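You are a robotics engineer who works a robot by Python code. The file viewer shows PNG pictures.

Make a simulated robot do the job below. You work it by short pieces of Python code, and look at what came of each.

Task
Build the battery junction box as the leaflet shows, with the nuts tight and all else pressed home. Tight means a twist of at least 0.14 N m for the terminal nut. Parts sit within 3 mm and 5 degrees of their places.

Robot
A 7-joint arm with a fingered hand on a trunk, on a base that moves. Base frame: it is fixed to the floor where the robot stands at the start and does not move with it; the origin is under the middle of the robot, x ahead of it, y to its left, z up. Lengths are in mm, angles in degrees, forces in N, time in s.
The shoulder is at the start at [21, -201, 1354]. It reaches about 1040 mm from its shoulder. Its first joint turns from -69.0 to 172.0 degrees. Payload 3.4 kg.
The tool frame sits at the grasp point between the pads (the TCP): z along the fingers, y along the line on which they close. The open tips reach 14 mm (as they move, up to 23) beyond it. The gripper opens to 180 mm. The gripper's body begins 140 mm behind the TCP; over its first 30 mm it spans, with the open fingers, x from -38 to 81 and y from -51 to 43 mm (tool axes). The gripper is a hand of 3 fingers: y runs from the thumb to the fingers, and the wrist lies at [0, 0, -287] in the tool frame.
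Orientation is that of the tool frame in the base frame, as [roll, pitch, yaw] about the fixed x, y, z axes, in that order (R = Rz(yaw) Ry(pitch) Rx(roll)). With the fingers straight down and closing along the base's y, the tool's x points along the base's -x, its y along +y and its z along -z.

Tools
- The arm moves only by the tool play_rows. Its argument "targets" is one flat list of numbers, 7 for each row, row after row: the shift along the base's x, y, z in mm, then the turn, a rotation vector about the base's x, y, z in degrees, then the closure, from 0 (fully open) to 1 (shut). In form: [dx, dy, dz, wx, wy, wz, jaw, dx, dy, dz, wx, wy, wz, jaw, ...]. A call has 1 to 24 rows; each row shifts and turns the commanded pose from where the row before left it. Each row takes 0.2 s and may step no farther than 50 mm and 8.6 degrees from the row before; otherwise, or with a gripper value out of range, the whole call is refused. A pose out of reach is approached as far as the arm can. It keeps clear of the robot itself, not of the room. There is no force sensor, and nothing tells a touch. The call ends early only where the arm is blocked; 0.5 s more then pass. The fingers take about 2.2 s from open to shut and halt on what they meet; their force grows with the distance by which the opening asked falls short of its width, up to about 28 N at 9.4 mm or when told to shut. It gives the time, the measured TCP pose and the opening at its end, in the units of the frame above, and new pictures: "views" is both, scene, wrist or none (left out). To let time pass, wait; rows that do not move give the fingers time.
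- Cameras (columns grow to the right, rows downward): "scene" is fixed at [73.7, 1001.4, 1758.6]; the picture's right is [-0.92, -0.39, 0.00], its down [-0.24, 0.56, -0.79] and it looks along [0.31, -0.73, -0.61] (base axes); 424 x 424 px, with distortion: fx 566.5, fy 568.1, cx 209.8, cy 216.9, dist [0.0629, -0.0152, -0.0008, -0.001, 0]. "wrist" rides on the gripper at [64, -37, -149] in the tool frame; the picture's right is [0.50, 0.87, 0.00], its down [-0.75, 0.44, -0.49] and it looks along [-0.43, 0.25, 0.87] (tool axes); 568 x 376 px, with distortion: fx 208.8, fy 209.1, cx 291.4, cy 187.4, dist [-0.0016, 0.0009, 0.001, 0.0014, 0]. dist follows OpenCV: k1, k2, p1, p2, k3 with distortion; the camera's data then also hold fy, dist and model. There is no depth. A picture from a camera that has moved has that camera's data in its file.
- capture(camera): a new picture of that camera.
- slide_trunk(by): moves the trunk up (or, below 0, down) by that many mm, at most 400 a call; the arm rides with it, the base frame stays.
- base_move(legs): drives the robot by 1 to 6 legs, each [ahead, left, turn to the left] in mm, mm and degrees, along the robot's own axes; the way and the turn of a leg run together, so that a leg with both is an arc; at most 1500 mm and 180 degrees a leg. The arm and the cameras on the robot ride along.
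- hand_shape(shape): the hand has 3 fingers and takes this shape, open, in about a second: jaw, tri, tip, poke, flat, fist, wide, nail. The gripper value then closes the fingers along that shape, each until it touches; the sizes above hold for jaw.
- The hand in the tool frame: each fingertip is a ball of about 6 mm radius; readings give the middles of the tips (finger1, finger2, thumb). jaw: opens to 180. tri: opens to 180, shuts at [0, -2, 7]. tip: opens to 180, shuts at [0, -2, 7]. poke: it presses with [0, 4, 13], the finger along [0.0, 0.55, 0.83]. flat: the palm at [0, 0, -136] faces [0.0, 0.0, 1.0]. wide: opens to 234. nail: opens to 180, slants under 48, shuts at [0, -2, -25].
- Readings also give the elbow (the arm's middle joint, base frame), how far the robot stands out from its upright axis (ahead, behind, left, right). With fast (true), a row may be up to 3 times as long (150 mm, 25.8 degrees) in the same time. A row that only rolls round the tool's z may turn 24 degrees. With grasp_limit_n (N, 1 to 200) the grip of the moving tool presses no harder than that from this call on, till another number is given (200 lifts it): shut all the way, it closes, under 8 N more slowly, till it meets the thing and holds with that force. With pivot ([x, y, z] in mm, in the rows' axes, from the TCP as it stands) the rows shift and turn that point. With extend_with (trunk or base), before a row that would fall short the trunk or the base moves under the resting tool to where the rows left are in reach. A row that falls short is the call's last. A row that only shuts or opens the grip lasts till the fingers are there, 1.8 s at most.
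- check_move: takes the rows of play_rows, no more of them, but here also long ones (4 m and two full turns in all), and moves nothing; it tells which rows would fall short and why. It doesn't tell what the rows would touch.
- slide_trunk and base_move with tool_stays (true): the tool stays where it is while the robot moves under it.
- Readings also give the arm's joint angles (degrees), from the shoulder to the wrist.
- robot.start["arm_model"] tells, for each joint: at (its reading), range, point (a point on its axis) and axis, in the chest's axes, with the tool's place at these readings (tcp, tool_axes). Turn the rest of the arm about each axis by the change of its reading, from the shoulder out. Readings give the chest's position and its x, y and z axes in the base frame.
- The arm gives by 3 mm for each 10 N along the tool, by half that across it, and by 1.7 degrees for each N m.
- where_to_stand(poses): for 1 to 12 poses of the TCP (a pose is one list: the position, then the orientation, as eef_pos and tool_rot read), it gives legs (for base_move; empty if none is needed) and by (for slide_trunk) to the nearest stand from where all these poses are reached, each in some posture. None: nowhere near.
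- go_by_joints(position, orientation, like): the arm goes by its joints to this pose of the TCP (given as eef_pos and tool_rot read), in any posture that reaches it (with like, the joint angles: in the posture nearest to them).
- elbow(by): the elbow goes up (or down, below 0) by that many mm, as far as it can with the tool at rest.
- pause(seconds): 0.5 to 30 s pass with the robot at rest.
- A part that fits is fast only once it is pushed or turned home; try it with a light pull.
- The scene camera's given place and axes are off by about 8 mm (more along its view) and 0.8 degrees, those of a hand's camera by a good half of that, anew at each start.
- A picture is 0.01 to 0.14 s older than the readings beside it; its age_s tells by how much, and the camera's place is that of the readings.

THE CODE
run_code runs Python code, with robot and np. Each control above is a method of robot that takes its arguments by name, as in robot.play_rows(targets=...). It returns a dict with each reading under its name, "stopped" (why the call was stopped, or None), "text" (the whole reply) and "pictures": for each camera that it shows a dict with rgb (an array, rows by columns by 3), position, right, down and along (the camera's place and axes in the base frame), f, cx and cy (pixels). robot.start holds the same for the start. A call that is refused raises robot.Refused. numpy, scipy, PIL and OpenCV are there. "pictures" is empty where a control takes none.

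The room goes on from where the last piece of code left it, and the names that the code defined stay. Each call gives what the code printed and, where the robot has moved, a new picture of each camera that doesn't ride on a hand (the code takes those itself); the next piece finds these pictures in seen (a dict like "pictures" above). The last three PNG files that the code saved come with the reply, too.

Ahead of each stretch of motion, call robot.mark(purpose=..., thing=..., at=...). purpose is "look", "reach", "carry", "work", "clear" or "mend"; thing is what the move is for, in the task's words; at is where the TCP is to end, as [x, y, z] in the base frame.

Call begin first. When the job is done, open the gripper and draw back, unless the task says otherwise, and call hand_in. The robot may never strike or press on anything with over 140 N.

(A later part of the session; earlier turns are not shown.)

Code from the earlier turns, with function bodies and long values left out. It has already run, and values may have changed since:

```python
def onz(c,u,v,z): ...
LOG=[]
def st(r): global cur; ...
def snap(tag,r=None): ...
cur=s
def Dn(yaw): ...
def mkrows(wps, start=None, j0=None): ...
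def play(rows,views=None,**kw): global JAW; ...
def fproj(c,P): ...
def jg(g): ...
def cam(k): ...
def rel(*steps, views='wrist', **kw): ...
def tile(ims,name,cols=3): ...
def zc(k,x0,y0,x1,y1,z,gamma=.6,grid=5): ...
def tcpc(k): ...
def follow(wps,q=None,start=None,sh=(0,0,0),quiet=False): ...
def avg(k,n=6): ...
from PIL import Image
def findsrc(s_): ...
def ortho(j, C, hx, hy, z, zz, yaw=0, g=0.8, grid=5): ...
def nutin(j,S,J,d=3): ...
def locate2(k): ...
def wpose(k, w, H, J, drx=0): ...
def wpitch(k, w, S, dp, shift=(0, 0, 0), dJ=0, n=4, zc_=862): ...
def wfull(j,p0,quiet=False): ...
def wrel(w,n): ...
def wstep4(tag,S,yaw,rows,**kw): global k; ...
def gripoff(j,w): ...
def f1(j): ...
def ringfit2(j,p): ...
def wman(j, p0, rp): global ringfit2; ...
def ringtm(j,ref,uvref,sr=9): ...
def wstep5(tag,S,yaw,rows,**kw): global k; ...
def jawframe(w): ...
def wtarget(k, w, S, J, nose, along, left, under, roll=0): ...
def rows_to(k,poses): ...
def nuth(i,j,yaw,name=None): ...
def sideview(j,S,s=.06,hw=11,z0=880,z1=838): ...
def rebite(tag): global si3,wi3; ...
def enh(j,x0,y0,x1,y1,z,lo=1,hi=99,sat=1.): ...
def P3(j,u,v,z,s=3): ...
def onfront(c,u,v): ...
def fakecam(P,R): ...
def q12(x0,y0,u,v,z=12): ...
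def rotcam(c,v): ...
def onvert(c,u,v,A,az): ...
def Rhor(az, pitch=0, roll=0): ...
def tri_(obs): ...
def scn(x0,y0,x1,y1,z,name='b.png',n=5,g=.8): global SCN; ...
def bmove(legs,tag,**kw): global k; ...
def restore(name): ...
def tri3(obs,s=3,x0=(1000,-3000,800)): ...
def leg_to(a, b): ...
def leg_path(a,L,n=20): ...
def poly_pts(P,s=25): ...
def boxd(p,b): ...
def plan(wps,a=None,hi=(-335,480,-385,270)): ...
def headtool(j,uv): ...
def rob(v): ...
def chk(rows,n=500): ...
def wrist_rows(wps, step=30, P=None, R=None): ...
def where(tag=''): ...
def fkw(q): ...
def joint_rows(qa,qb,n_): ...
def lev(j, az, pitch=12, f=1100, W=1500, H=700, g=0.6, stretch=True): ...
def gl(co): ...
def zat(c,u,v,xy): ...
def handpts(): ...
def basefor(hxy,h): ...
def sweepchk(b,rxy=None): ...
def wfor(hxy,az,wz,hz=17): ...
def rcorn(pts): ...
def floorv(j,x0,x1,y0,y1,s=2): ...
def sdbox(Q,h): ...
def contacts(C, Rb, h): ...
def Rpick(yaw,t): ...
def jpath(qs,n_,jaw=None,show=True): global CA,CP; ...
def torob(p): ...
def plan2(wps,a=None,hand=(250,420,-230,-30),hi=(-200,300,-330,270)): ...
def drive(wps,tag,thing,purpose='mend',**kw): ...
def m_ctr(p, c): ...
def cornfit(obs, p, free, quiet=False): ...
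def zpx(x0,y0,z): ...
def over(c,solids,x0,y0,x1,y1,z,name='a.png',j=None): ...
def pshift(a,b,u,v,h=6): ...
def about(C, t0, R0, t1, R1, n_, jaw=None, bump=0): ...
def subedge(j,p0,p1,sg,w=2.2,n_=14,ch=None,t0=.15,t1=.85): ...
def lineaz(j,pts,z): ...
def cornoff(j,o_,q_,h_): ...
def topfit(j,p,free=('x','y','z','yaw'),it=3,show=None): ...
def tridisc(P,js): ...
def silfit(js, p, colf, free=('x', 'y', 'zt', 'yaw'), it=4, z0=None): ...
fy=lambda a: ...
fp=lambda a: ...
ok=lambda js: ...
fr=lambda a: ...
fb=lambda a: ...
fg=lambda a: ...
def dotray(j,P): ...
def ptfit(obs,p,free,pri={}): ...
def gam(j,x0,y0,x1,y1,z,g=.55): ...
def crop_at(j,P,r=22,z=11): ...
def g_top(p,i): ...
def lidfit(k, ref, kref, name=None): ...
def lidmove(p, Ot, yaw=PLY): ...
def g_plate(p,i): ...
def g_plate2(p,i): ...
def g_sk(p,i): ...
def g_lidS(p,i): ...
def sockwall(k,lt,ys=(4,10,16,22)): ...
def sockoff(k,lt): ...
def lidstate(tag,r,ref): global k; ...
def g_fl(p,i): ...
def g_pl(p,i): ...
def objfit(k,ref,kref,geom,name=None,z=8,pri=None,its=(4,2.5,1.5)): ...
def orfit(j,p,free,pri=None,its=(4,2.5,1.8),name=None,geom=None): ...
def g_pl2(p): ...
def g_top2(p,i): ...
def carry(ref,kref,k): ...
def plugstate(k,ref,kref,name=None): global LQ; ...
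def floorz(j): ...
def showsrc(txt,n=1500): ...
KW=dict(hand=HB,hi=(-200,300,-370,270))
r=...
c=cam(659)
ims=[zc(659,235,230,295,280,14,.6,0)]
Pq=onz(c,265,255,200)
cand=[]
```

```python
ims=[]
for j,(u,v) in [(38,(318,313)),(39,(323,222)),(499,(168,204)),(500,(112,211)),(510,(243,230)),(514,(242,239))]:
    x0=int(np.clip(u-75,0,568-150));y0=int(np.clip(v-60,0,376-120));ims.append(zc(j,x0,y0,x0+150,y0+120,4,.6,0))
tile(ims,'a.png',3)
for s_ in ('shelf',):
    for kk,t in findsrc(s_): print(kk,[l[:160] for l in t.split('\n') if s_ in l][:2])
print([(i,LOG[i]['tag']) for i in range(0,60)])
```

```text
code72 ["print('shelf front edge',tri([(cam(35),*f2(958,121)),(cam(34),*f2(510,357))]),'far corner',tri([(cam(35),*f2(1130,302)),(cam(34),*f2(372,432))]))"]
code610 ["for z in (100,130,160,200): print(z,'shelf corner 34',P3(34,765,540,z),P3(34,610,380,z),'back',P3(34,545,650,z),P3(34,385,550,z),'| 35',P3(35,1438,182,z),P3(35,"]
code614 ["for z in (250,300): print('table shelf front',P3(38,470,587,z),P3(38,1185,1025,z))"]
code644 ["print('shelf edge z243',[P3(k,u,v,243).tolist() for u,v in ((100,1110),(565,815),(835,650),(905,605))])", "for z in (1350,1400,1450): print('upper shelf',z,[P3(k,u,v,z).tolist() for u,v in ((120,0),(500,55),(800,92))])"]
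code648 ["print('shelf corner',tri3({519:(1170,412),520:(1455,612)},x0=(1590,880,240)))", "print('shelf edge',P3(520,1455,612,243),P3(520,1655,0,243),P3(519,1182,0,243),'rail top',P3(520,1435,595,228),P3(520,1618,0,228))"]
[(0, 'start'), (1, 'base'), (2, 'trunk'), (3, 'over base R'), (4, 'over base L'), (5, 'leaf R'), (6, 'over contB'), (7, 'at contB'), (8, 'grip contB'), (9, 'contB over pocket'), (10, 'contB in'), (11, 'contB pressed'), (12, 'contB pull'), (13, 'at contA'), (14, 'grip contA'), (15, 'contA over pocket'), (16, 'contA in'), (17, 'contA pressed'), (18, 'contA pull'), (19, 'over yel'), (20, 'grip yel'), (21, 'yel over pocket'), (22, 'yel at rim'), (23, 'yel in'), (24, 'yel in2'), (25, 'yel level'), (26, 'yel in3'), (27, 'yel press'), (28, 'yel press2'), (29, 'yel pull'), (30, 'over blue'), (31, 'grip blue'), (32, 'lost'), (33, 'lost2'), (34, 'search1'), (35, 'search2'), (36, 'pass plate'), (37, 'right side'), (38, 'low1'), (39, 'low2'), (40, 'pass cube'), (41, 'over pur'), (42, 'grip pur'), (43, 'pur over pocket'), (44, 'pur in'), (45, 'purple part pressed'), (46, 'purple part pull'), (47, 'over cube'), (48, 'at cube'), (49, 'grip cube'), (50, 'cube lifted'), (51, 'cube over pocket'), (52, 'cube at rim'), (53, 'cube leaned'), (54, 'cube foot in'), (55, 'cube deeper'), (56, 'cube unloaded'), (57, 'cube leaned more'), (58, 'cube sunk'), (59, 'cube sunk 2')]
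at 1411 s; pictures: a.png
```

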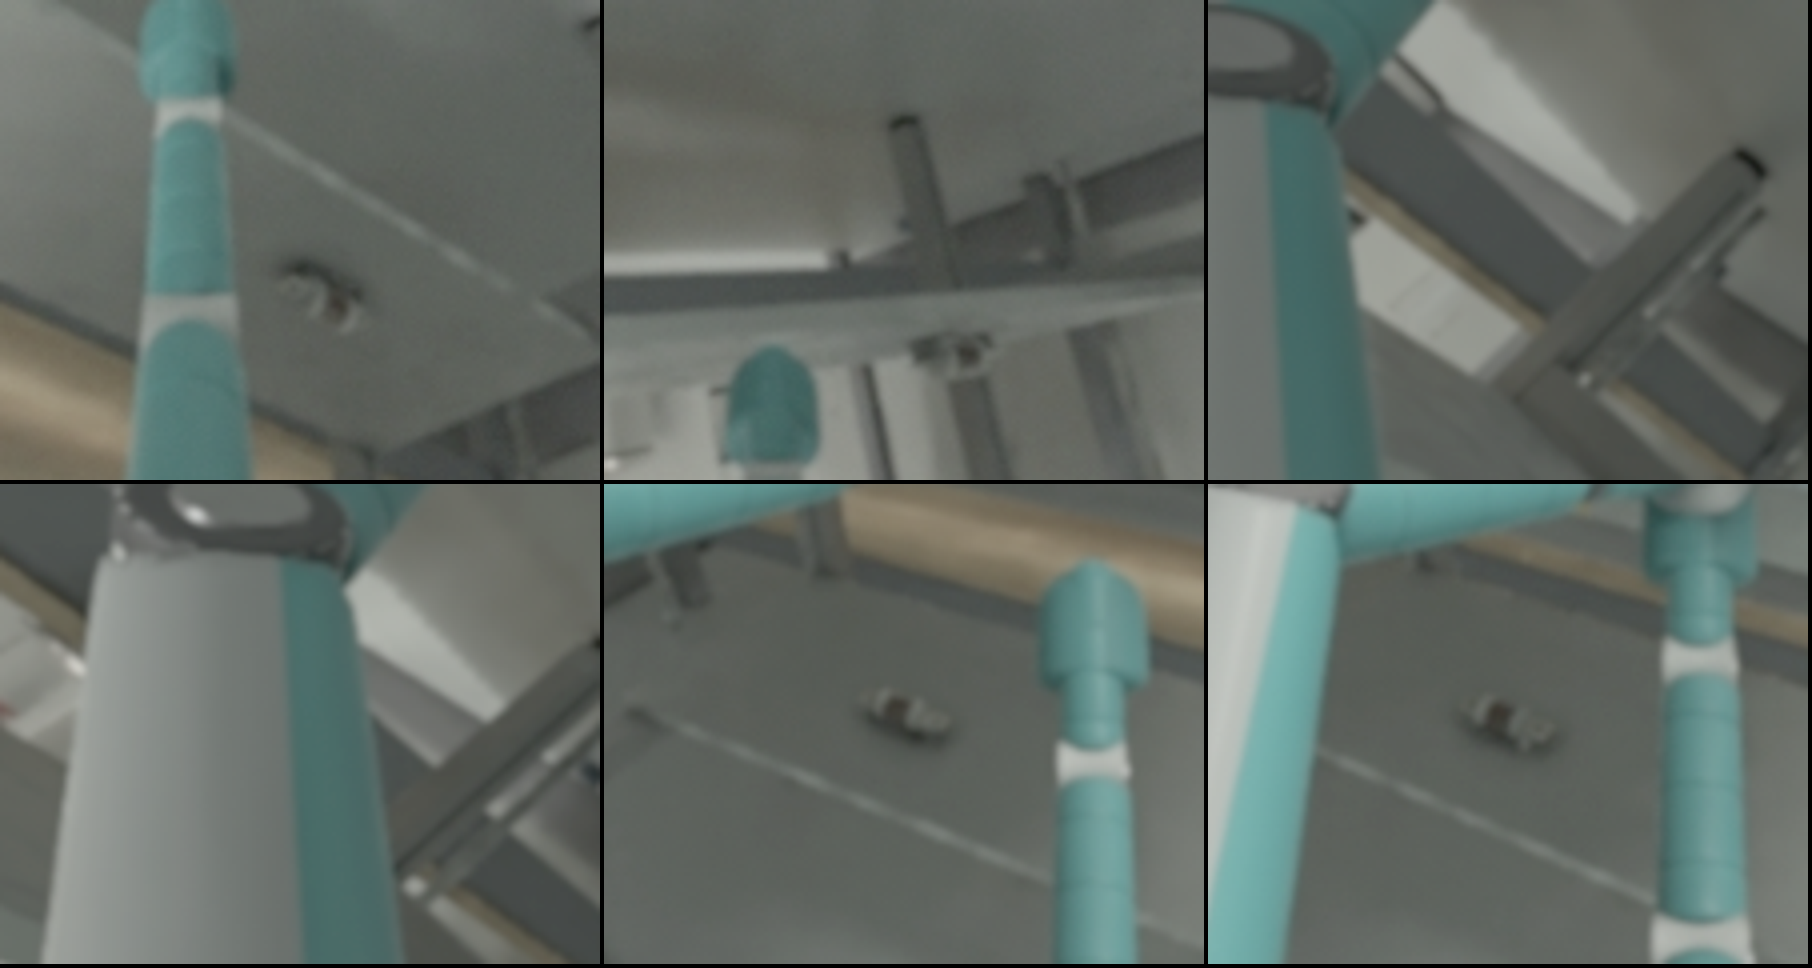

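```python
robot.mark(purpose="carry",thing="wrench",at=[338.,-376.,802.])
rows=mkrows([(np.array([335,-375,836.]),Dn(217.2),None,30)])
if chk(rows+[[0,0,-34,0,0,0,1]],60):
    r=play(rows,'wrist');snap('wrench over home',r);k=len(LOG)-1;avg(k,4);print(tcpc(k)[0])
    zc(k,0,0,568,376,3,.7,0).save('a.png')
    tile([ortho(j,(355,-376),90,130,5,821.5,yaw=0) for j in (406,k)],'b.png',2)
```

```text
10 every row is in reach
fingertips at the last pose, as now be
t 1413.5 pos [335.3, -375.1, 837.8] rot [179.9, 0.3, -143.0] gap 5.4 stop None q [6.7, 37.8, -28.6, 109.7, 35.9, -94.8, -49.2]
   tips [[15.9, 9.2, -25.3], [-4.3, 1.9, -24.6], [0.0, -5.4, -26.5]]
pic 660 wrench over home [ 305.1 -444.6  985.4]
[ 334.4 -376.1  836.2]
at 1413 s; pictures: scene, a.png, b.png
```

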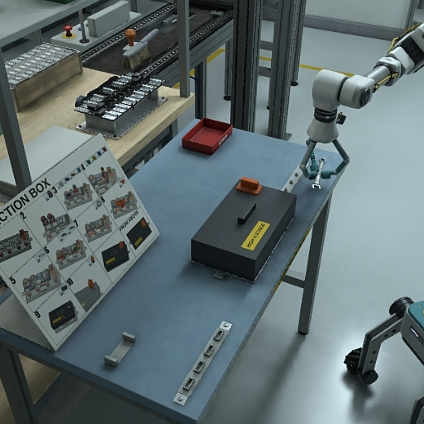

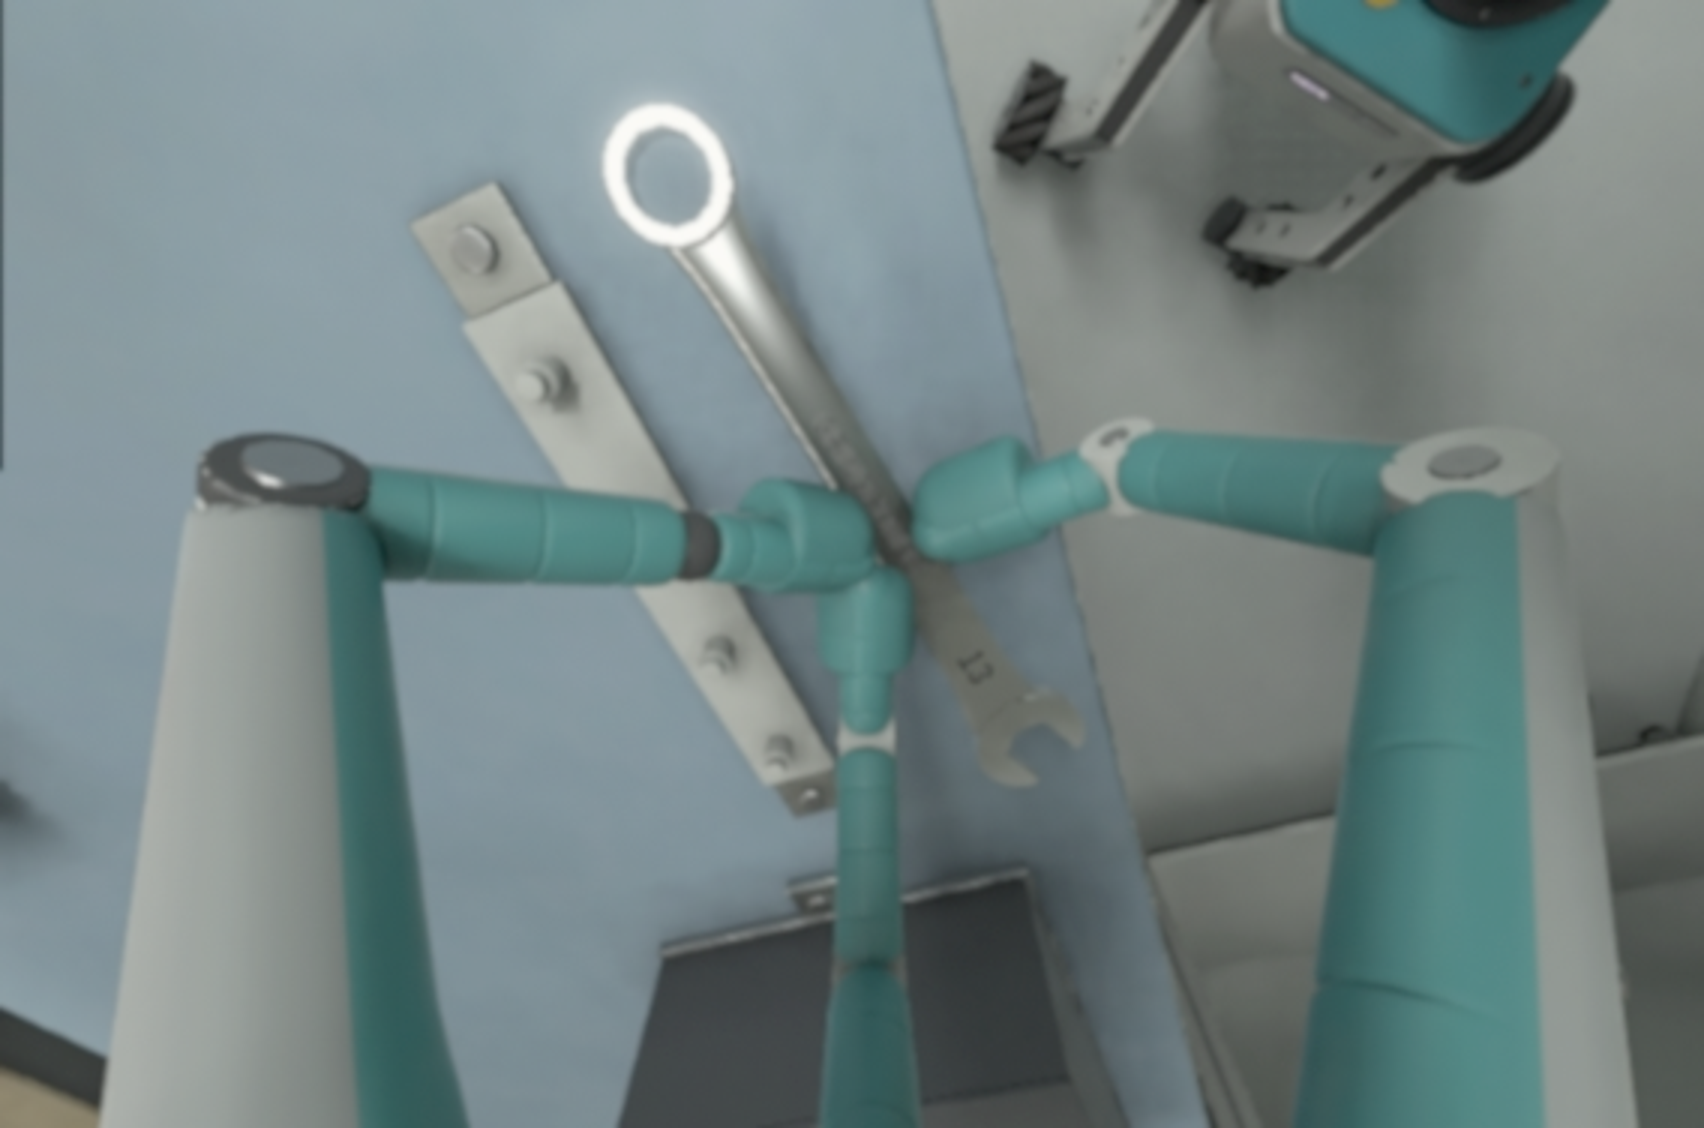

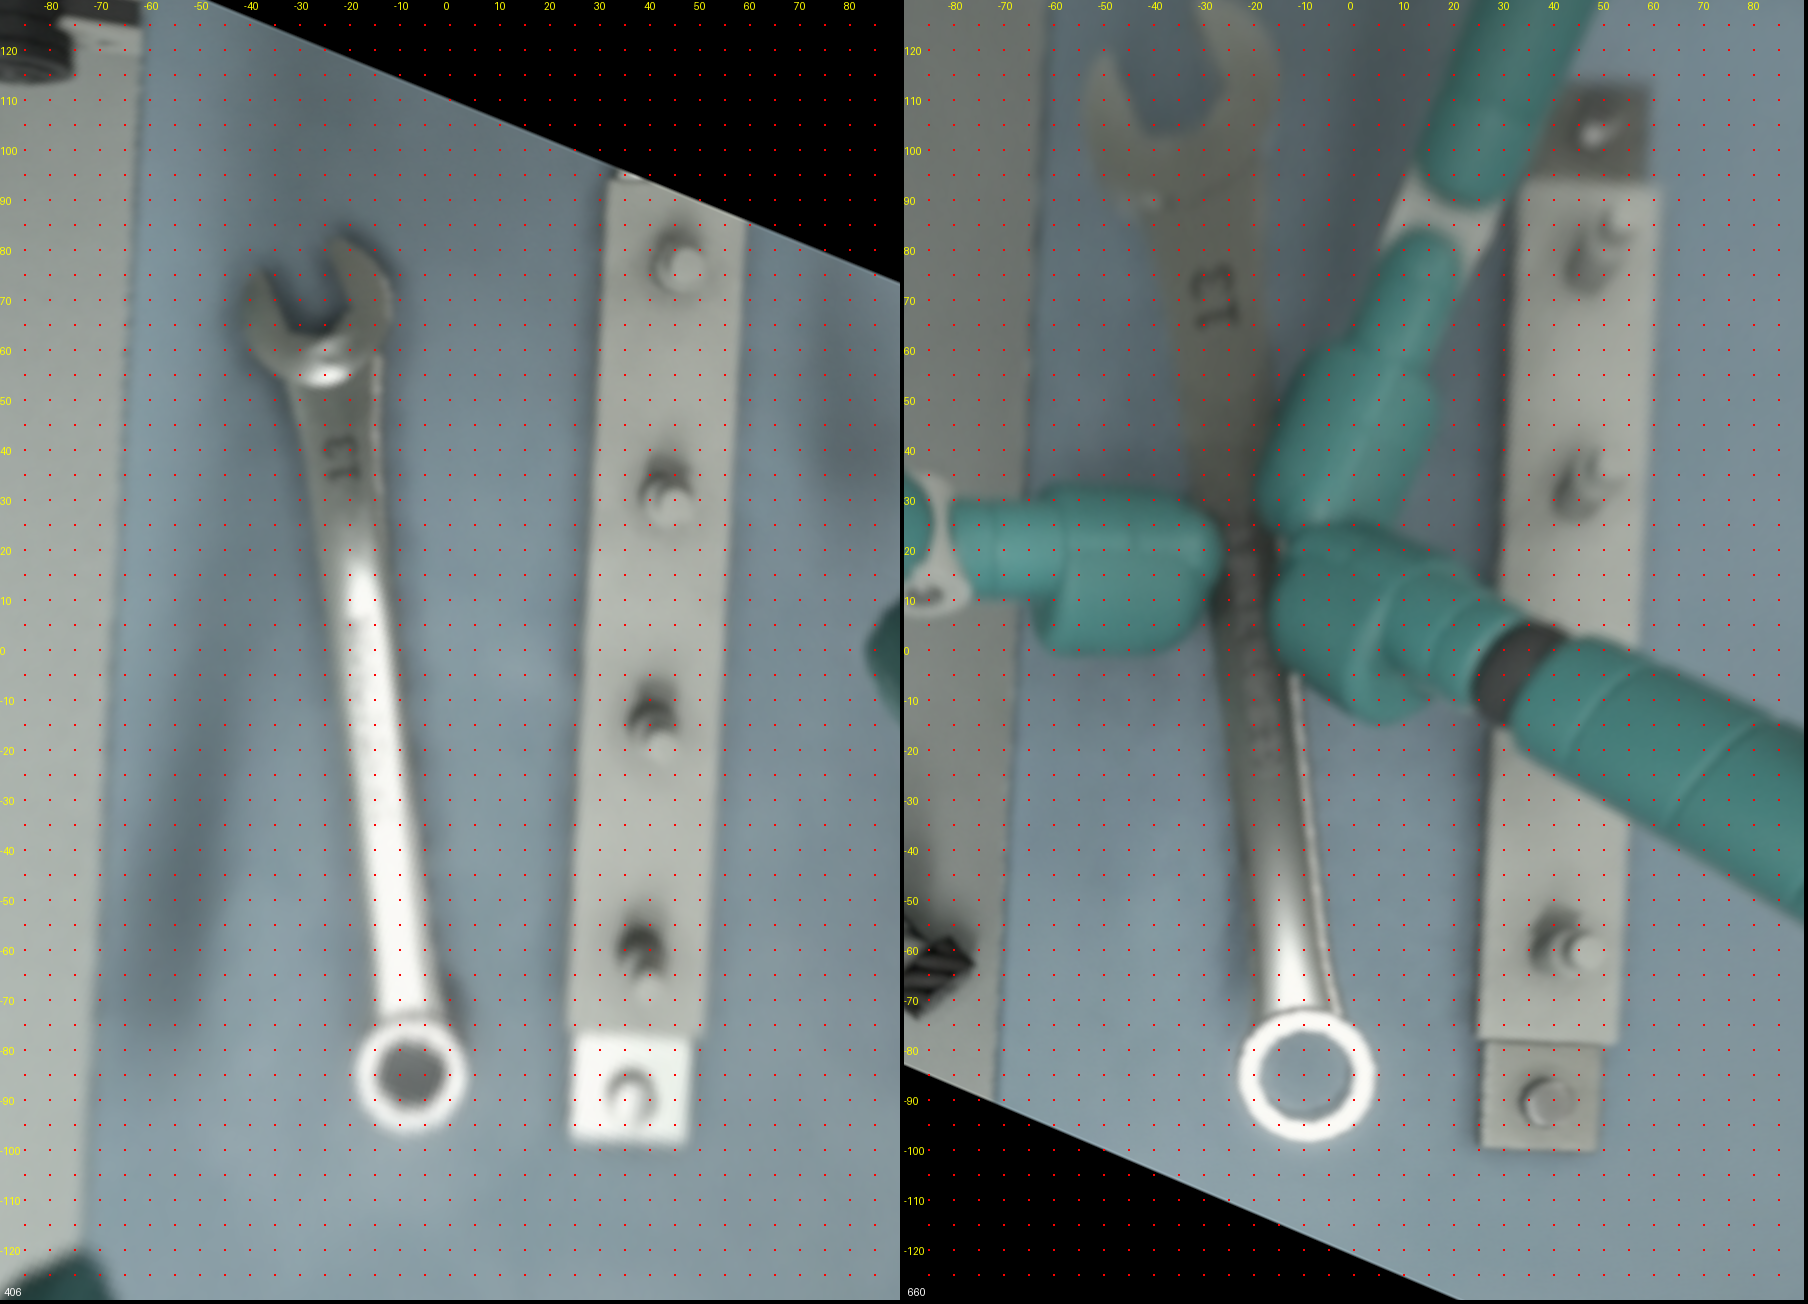

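```python
c=cam(k);print('ring now',onz(c,668/3-.5,174/3-.5,836.2+17.5+9.5),'home ring',(355-7.6,-376-85.2))
r=rel((9,0,-20.4,0,None,3),(0,0,-14,0,None,4),views='wrist');snap('wrench laid',r);k=len(LOG)-1;print(tcpc(k)[0])
tile([zc(j,190,20,390,270,4,.7,0) for j in (k-1,k)],'a.png',2);ortho(k,(338,-376),110,35,7,823.5,yaw=97.2).save('b.png')
```

```text
ring now [ 335.3 -456.3  863.2] home ring (347.4, -461.2)
t 1415.3 pos [344.9, -374.6, 803.7] rot [179.9, 0.3, -143.0] gap 5.6 stop None q [7.3, 36.6, -30.2, 103.6, 34.8, -90.1, -51.3]
   tips [[15.1, 9.1, -25.5], [-6.0, 1.2, -25.1], [0.0, -5.4, -26.5]]
pic 661 wrench laid [ 314.9 -442.6  952.5]
[ 344.2 -374.1  803.3]
at 1415 s; pictures: scene, a.png, b.png
```

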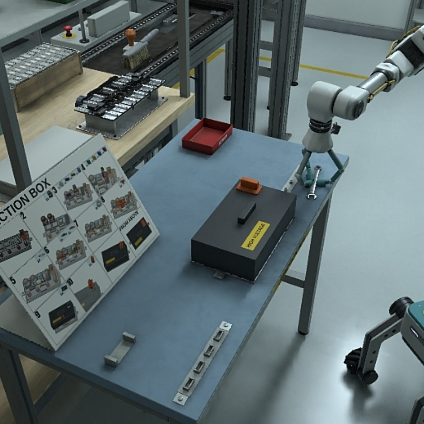

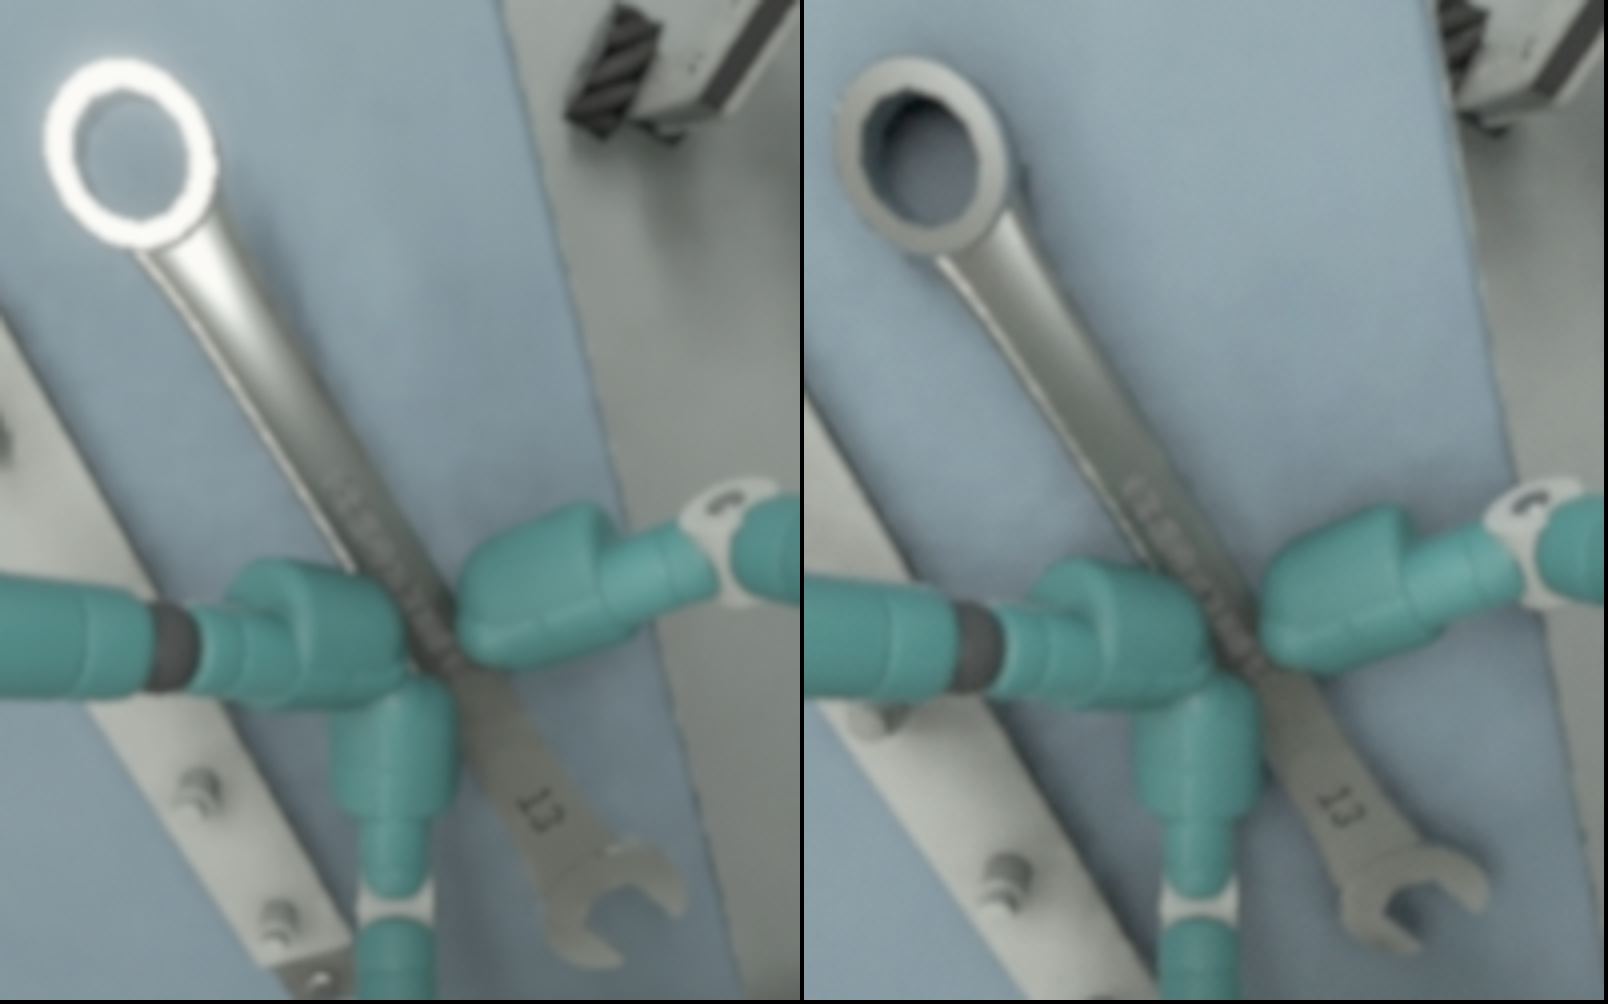

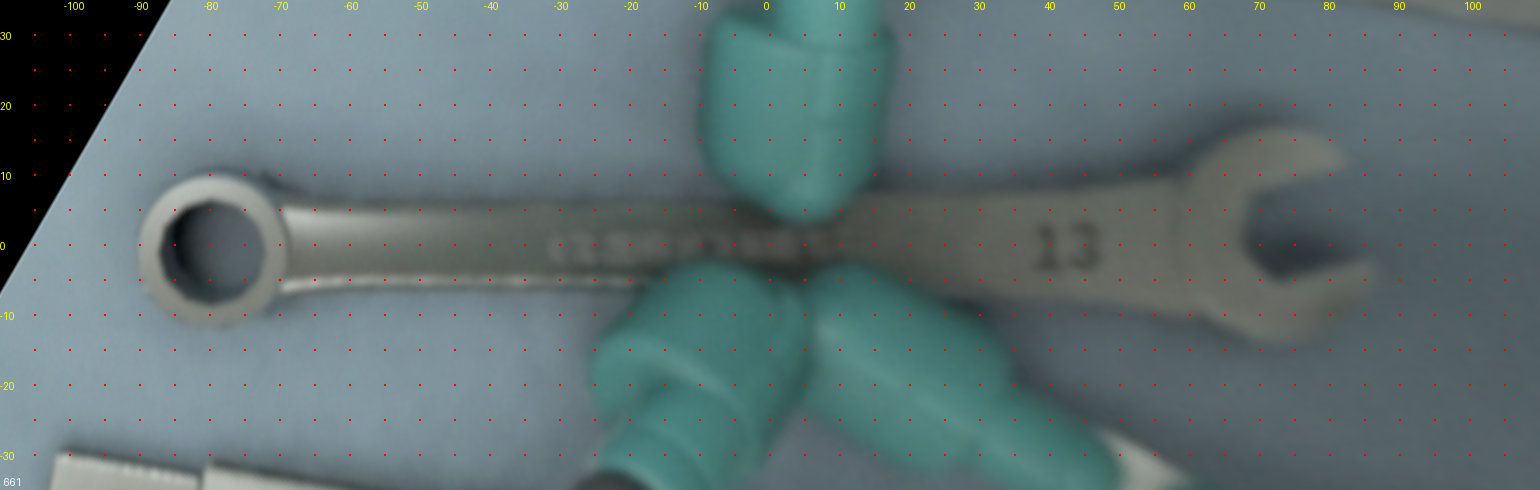

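```python
robot.mark(purpose="clear",thing="wrench",at=[150.,-340.,930.])
r=rel((0,0,0,0,jg(16),2),(0,0,0,0,jg(32),3),(0,0,6,0,None,1),(0,0,54,0,jg(36),2),views='wrist');snap('off wrench home',r);k=len(LOG)-1;avg(k,4)
tile([ortho(j,(338,-376),110,35,7,823.5,yaw=97.2) for j in (406,k)],'b.png',1)
```

```text
t 1418.0 pos [347.3, -375.6, 862.4] rot [-179.9, 0.3, -143.0] gap 36.1 stop None q [8.2, 38.6, -27.0, 111.4, 38.0, -97.8, -49.3]
   tips [[20.3, 11.9, -24.4], [-21.9, 11.6, -23.4], [0.0, -24.8, -23.6]]
pic 662 off wrench home [ 316.5 -443.6 1011.7]
at 1418 s; pictures: scene, b.png
```

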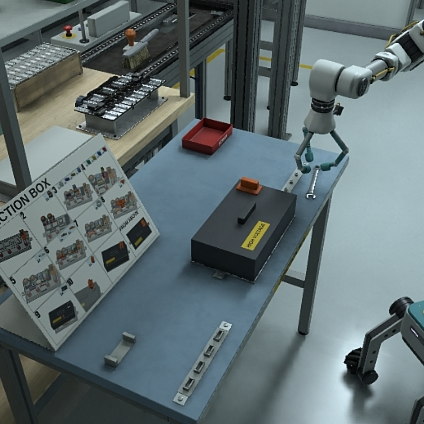

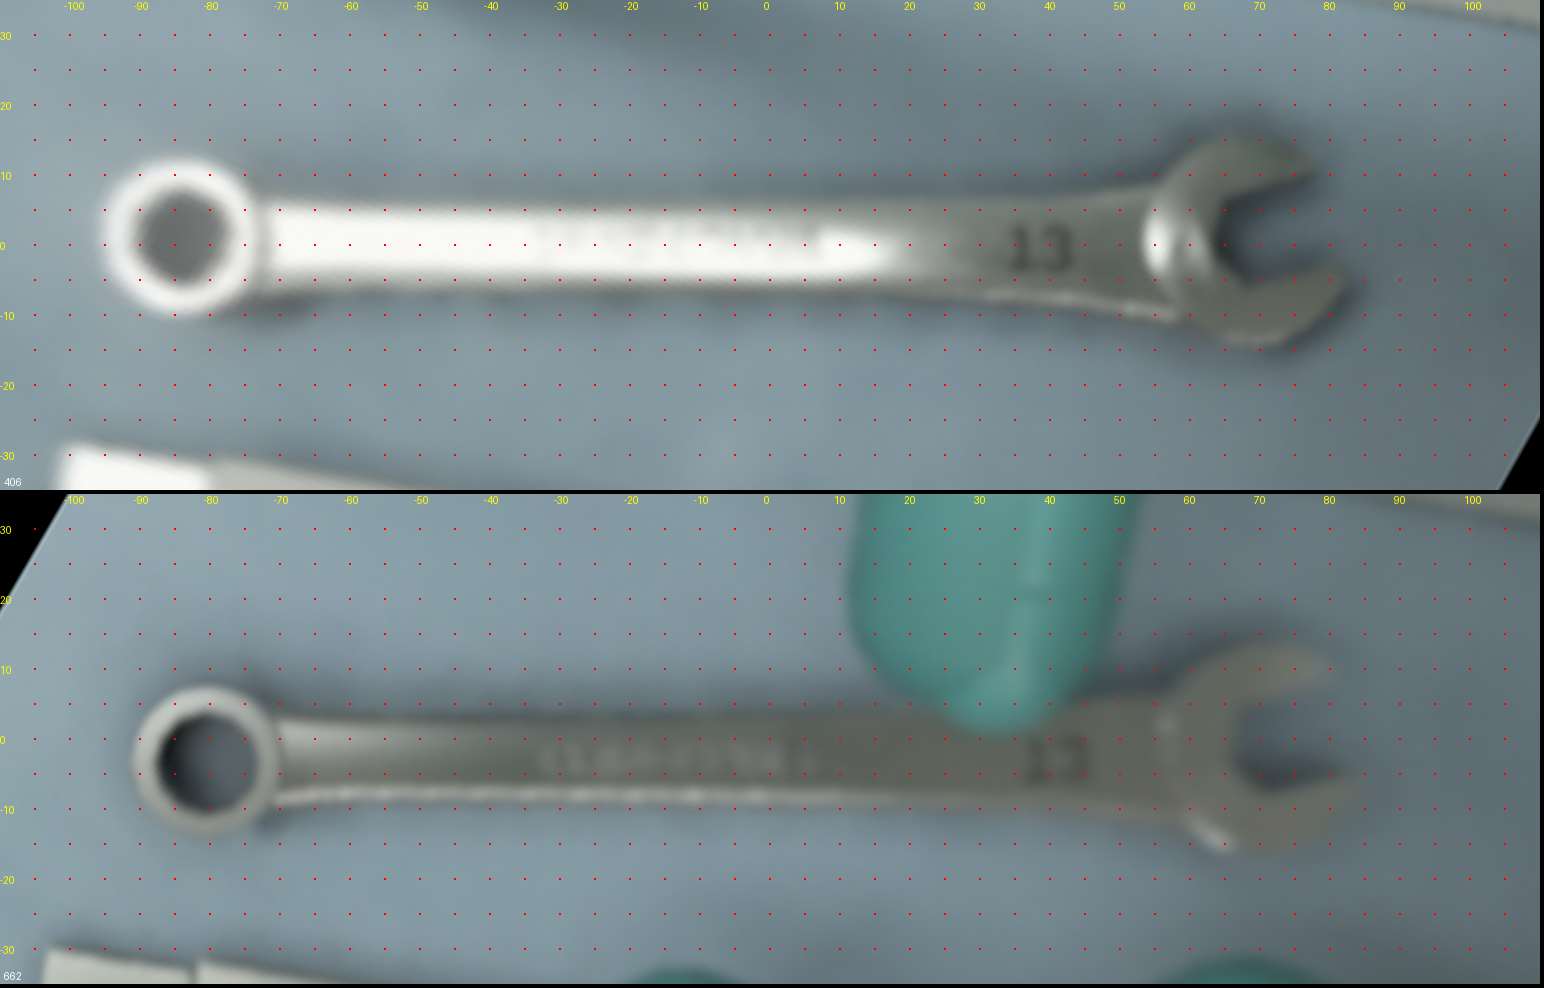

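```python
robot.mark(purpose="clear",thing="wrench",at=[185.,-385.,880.])
rows=mkrows([(np.array([185,-385,880.]),None,0.0,20)])
if chk(rows,200):
    r=play(rows,'wrist');st(robot.pause(seconds=1.));snap('drawn back');k=len(LOG)-1;avg(k,4);zc(k,0,0,568,376,3,.7,0).save('a.png')
    ims=[robot.capture(camera='scene')['pictures']['scene']['rgb'].astype(float) for _ in range(6)]
    A=Image.fromarray(np.mean(ims,0).astype('u1')).resize((954,954),Image.LANCZOS);B=Image.fromarray(robot.start['pictures']['scene']['rgb']).resize((954,954),Image.LANCZOS)
    tile([B,A],'b.png',2)
```

```text
9 every row is in reach
fingertips at the last pose, as now bent (base frame): [[158.0, -387.0, 904.0], [192.0, -361.0, 904.0], [197.0, -404.0, 904.0]]
t 1420.4 pos [180.4, -384.0, 879.5] rot [-179.9, 0.3, -143.0] gap 146.2 stop None q [-4.8, 35.1, -34.5, 132.6, 25.7, -105.1, -34.4]
   tips [[68.3, 39.8, 7.6], [-67.9, 38.8, 7.7], [0.0, -79.4, 7.0]]
t 1421.7 pos [180.5, -384.1, 879.4] rot [-179.9, 0.3, -143.0] gap 180.0 stop None q [-4.8, 35.1, -34.5, 132.6, 25.8, -105.1, -34.4]
   tips [[83.4, 48.2, 7.8], [-83.4, 48.4, 6.5], [0.1, -97.4, 6.6]]
pic 663 drawn back [ 151.5 -452.2 1029.3]
at 1422 s; pictures: scene, a.png, b.png
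```

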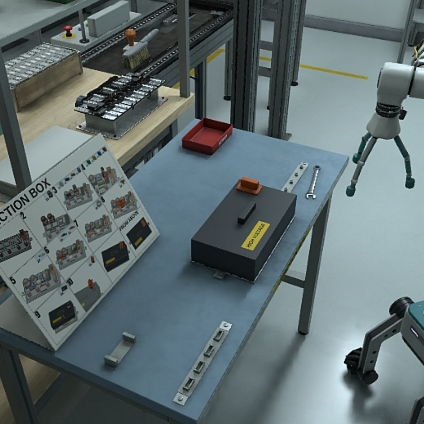

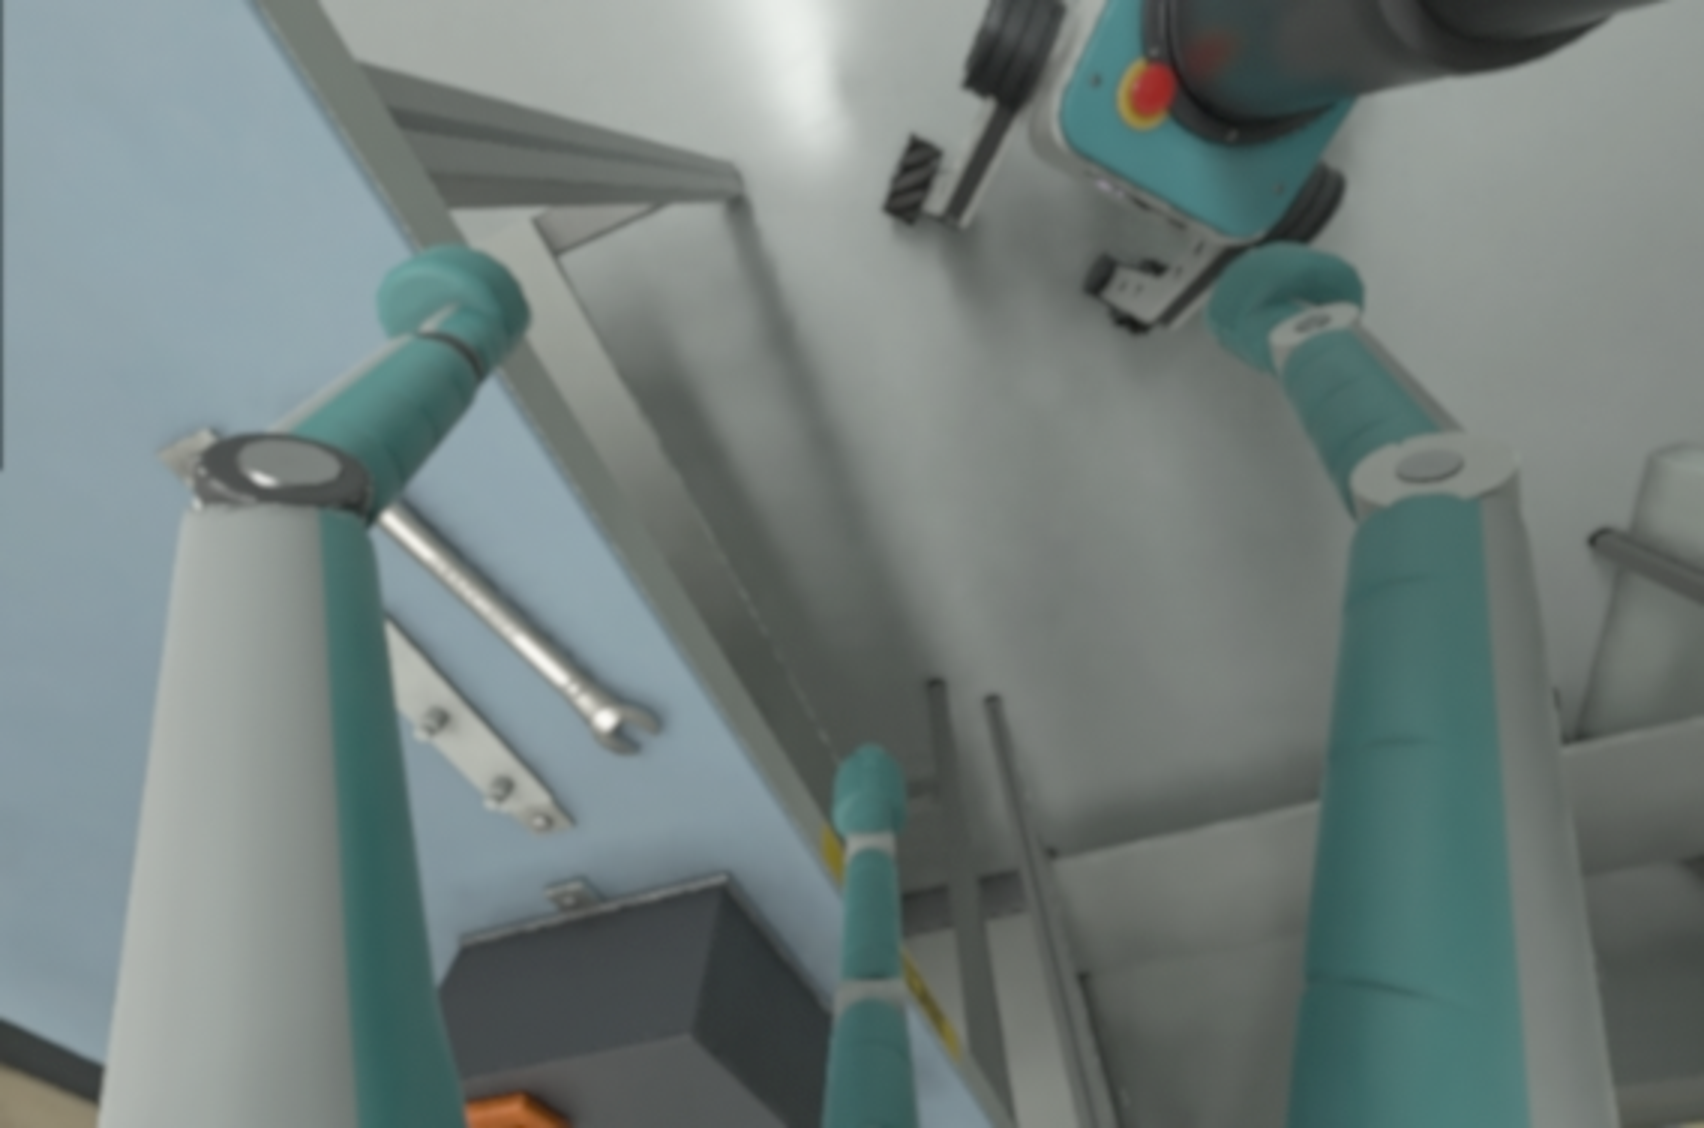

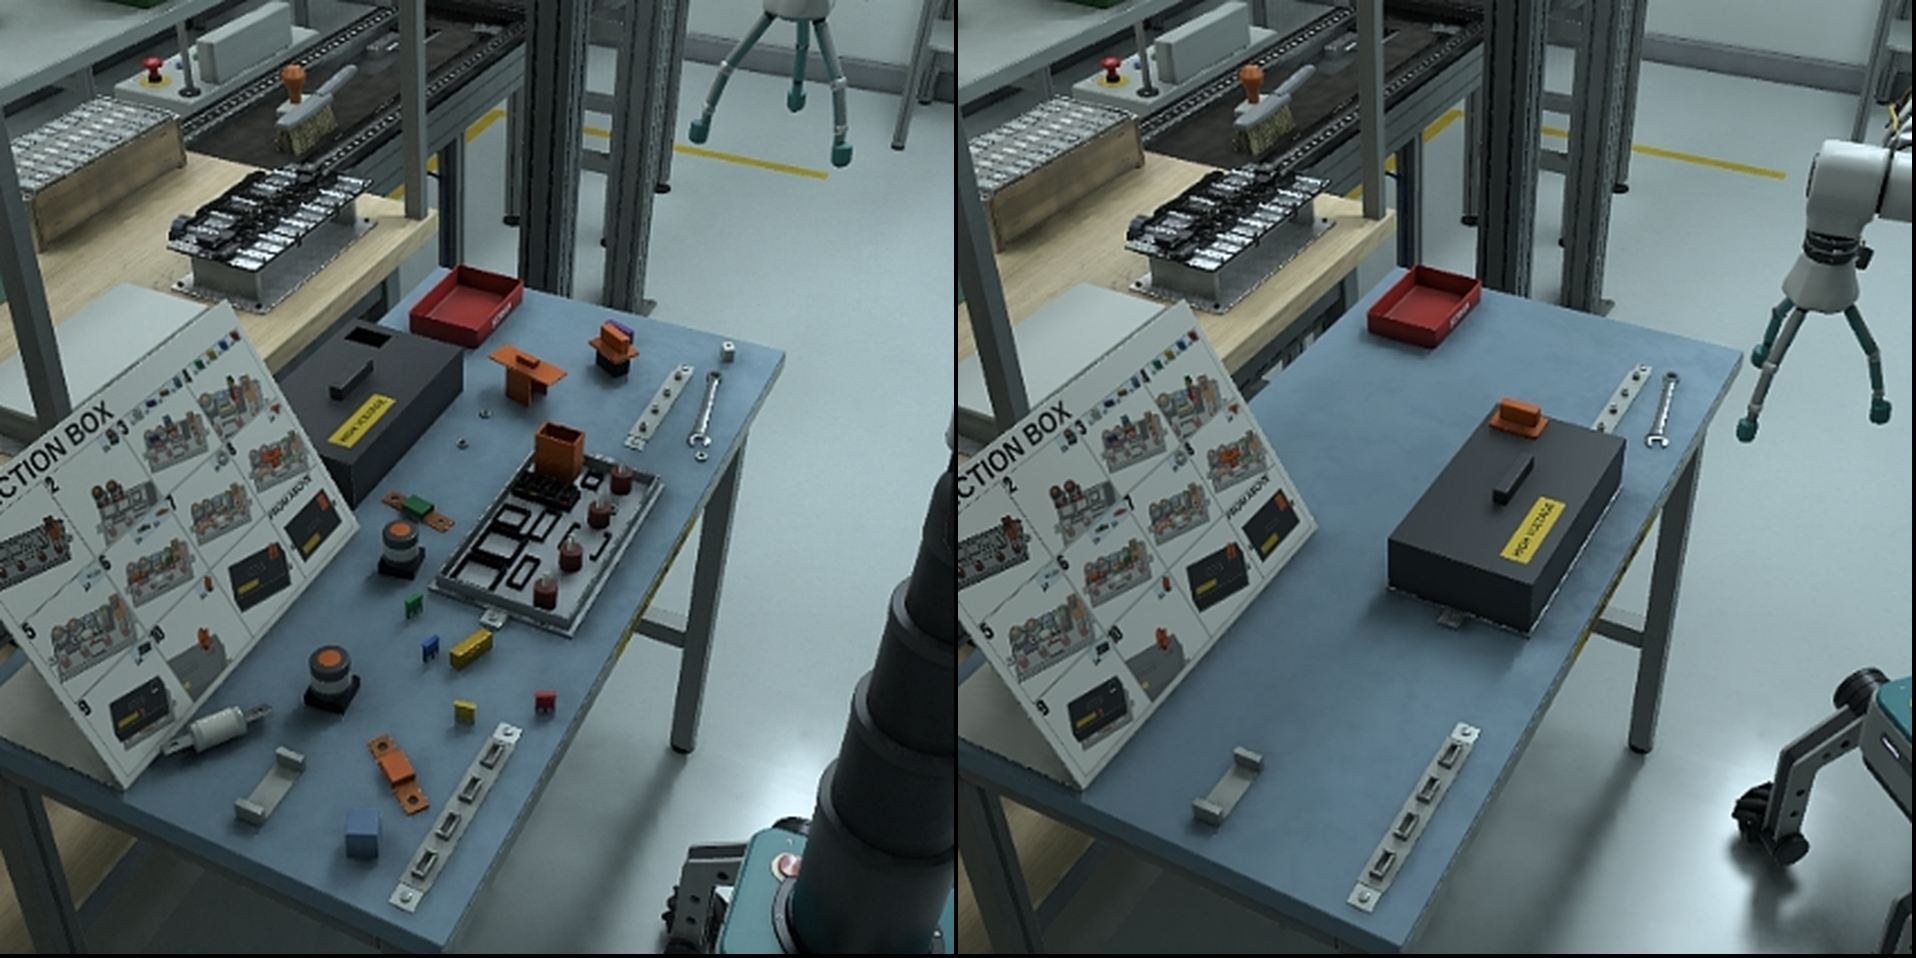

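Request:
hand_in()

```text
Handed in.
```

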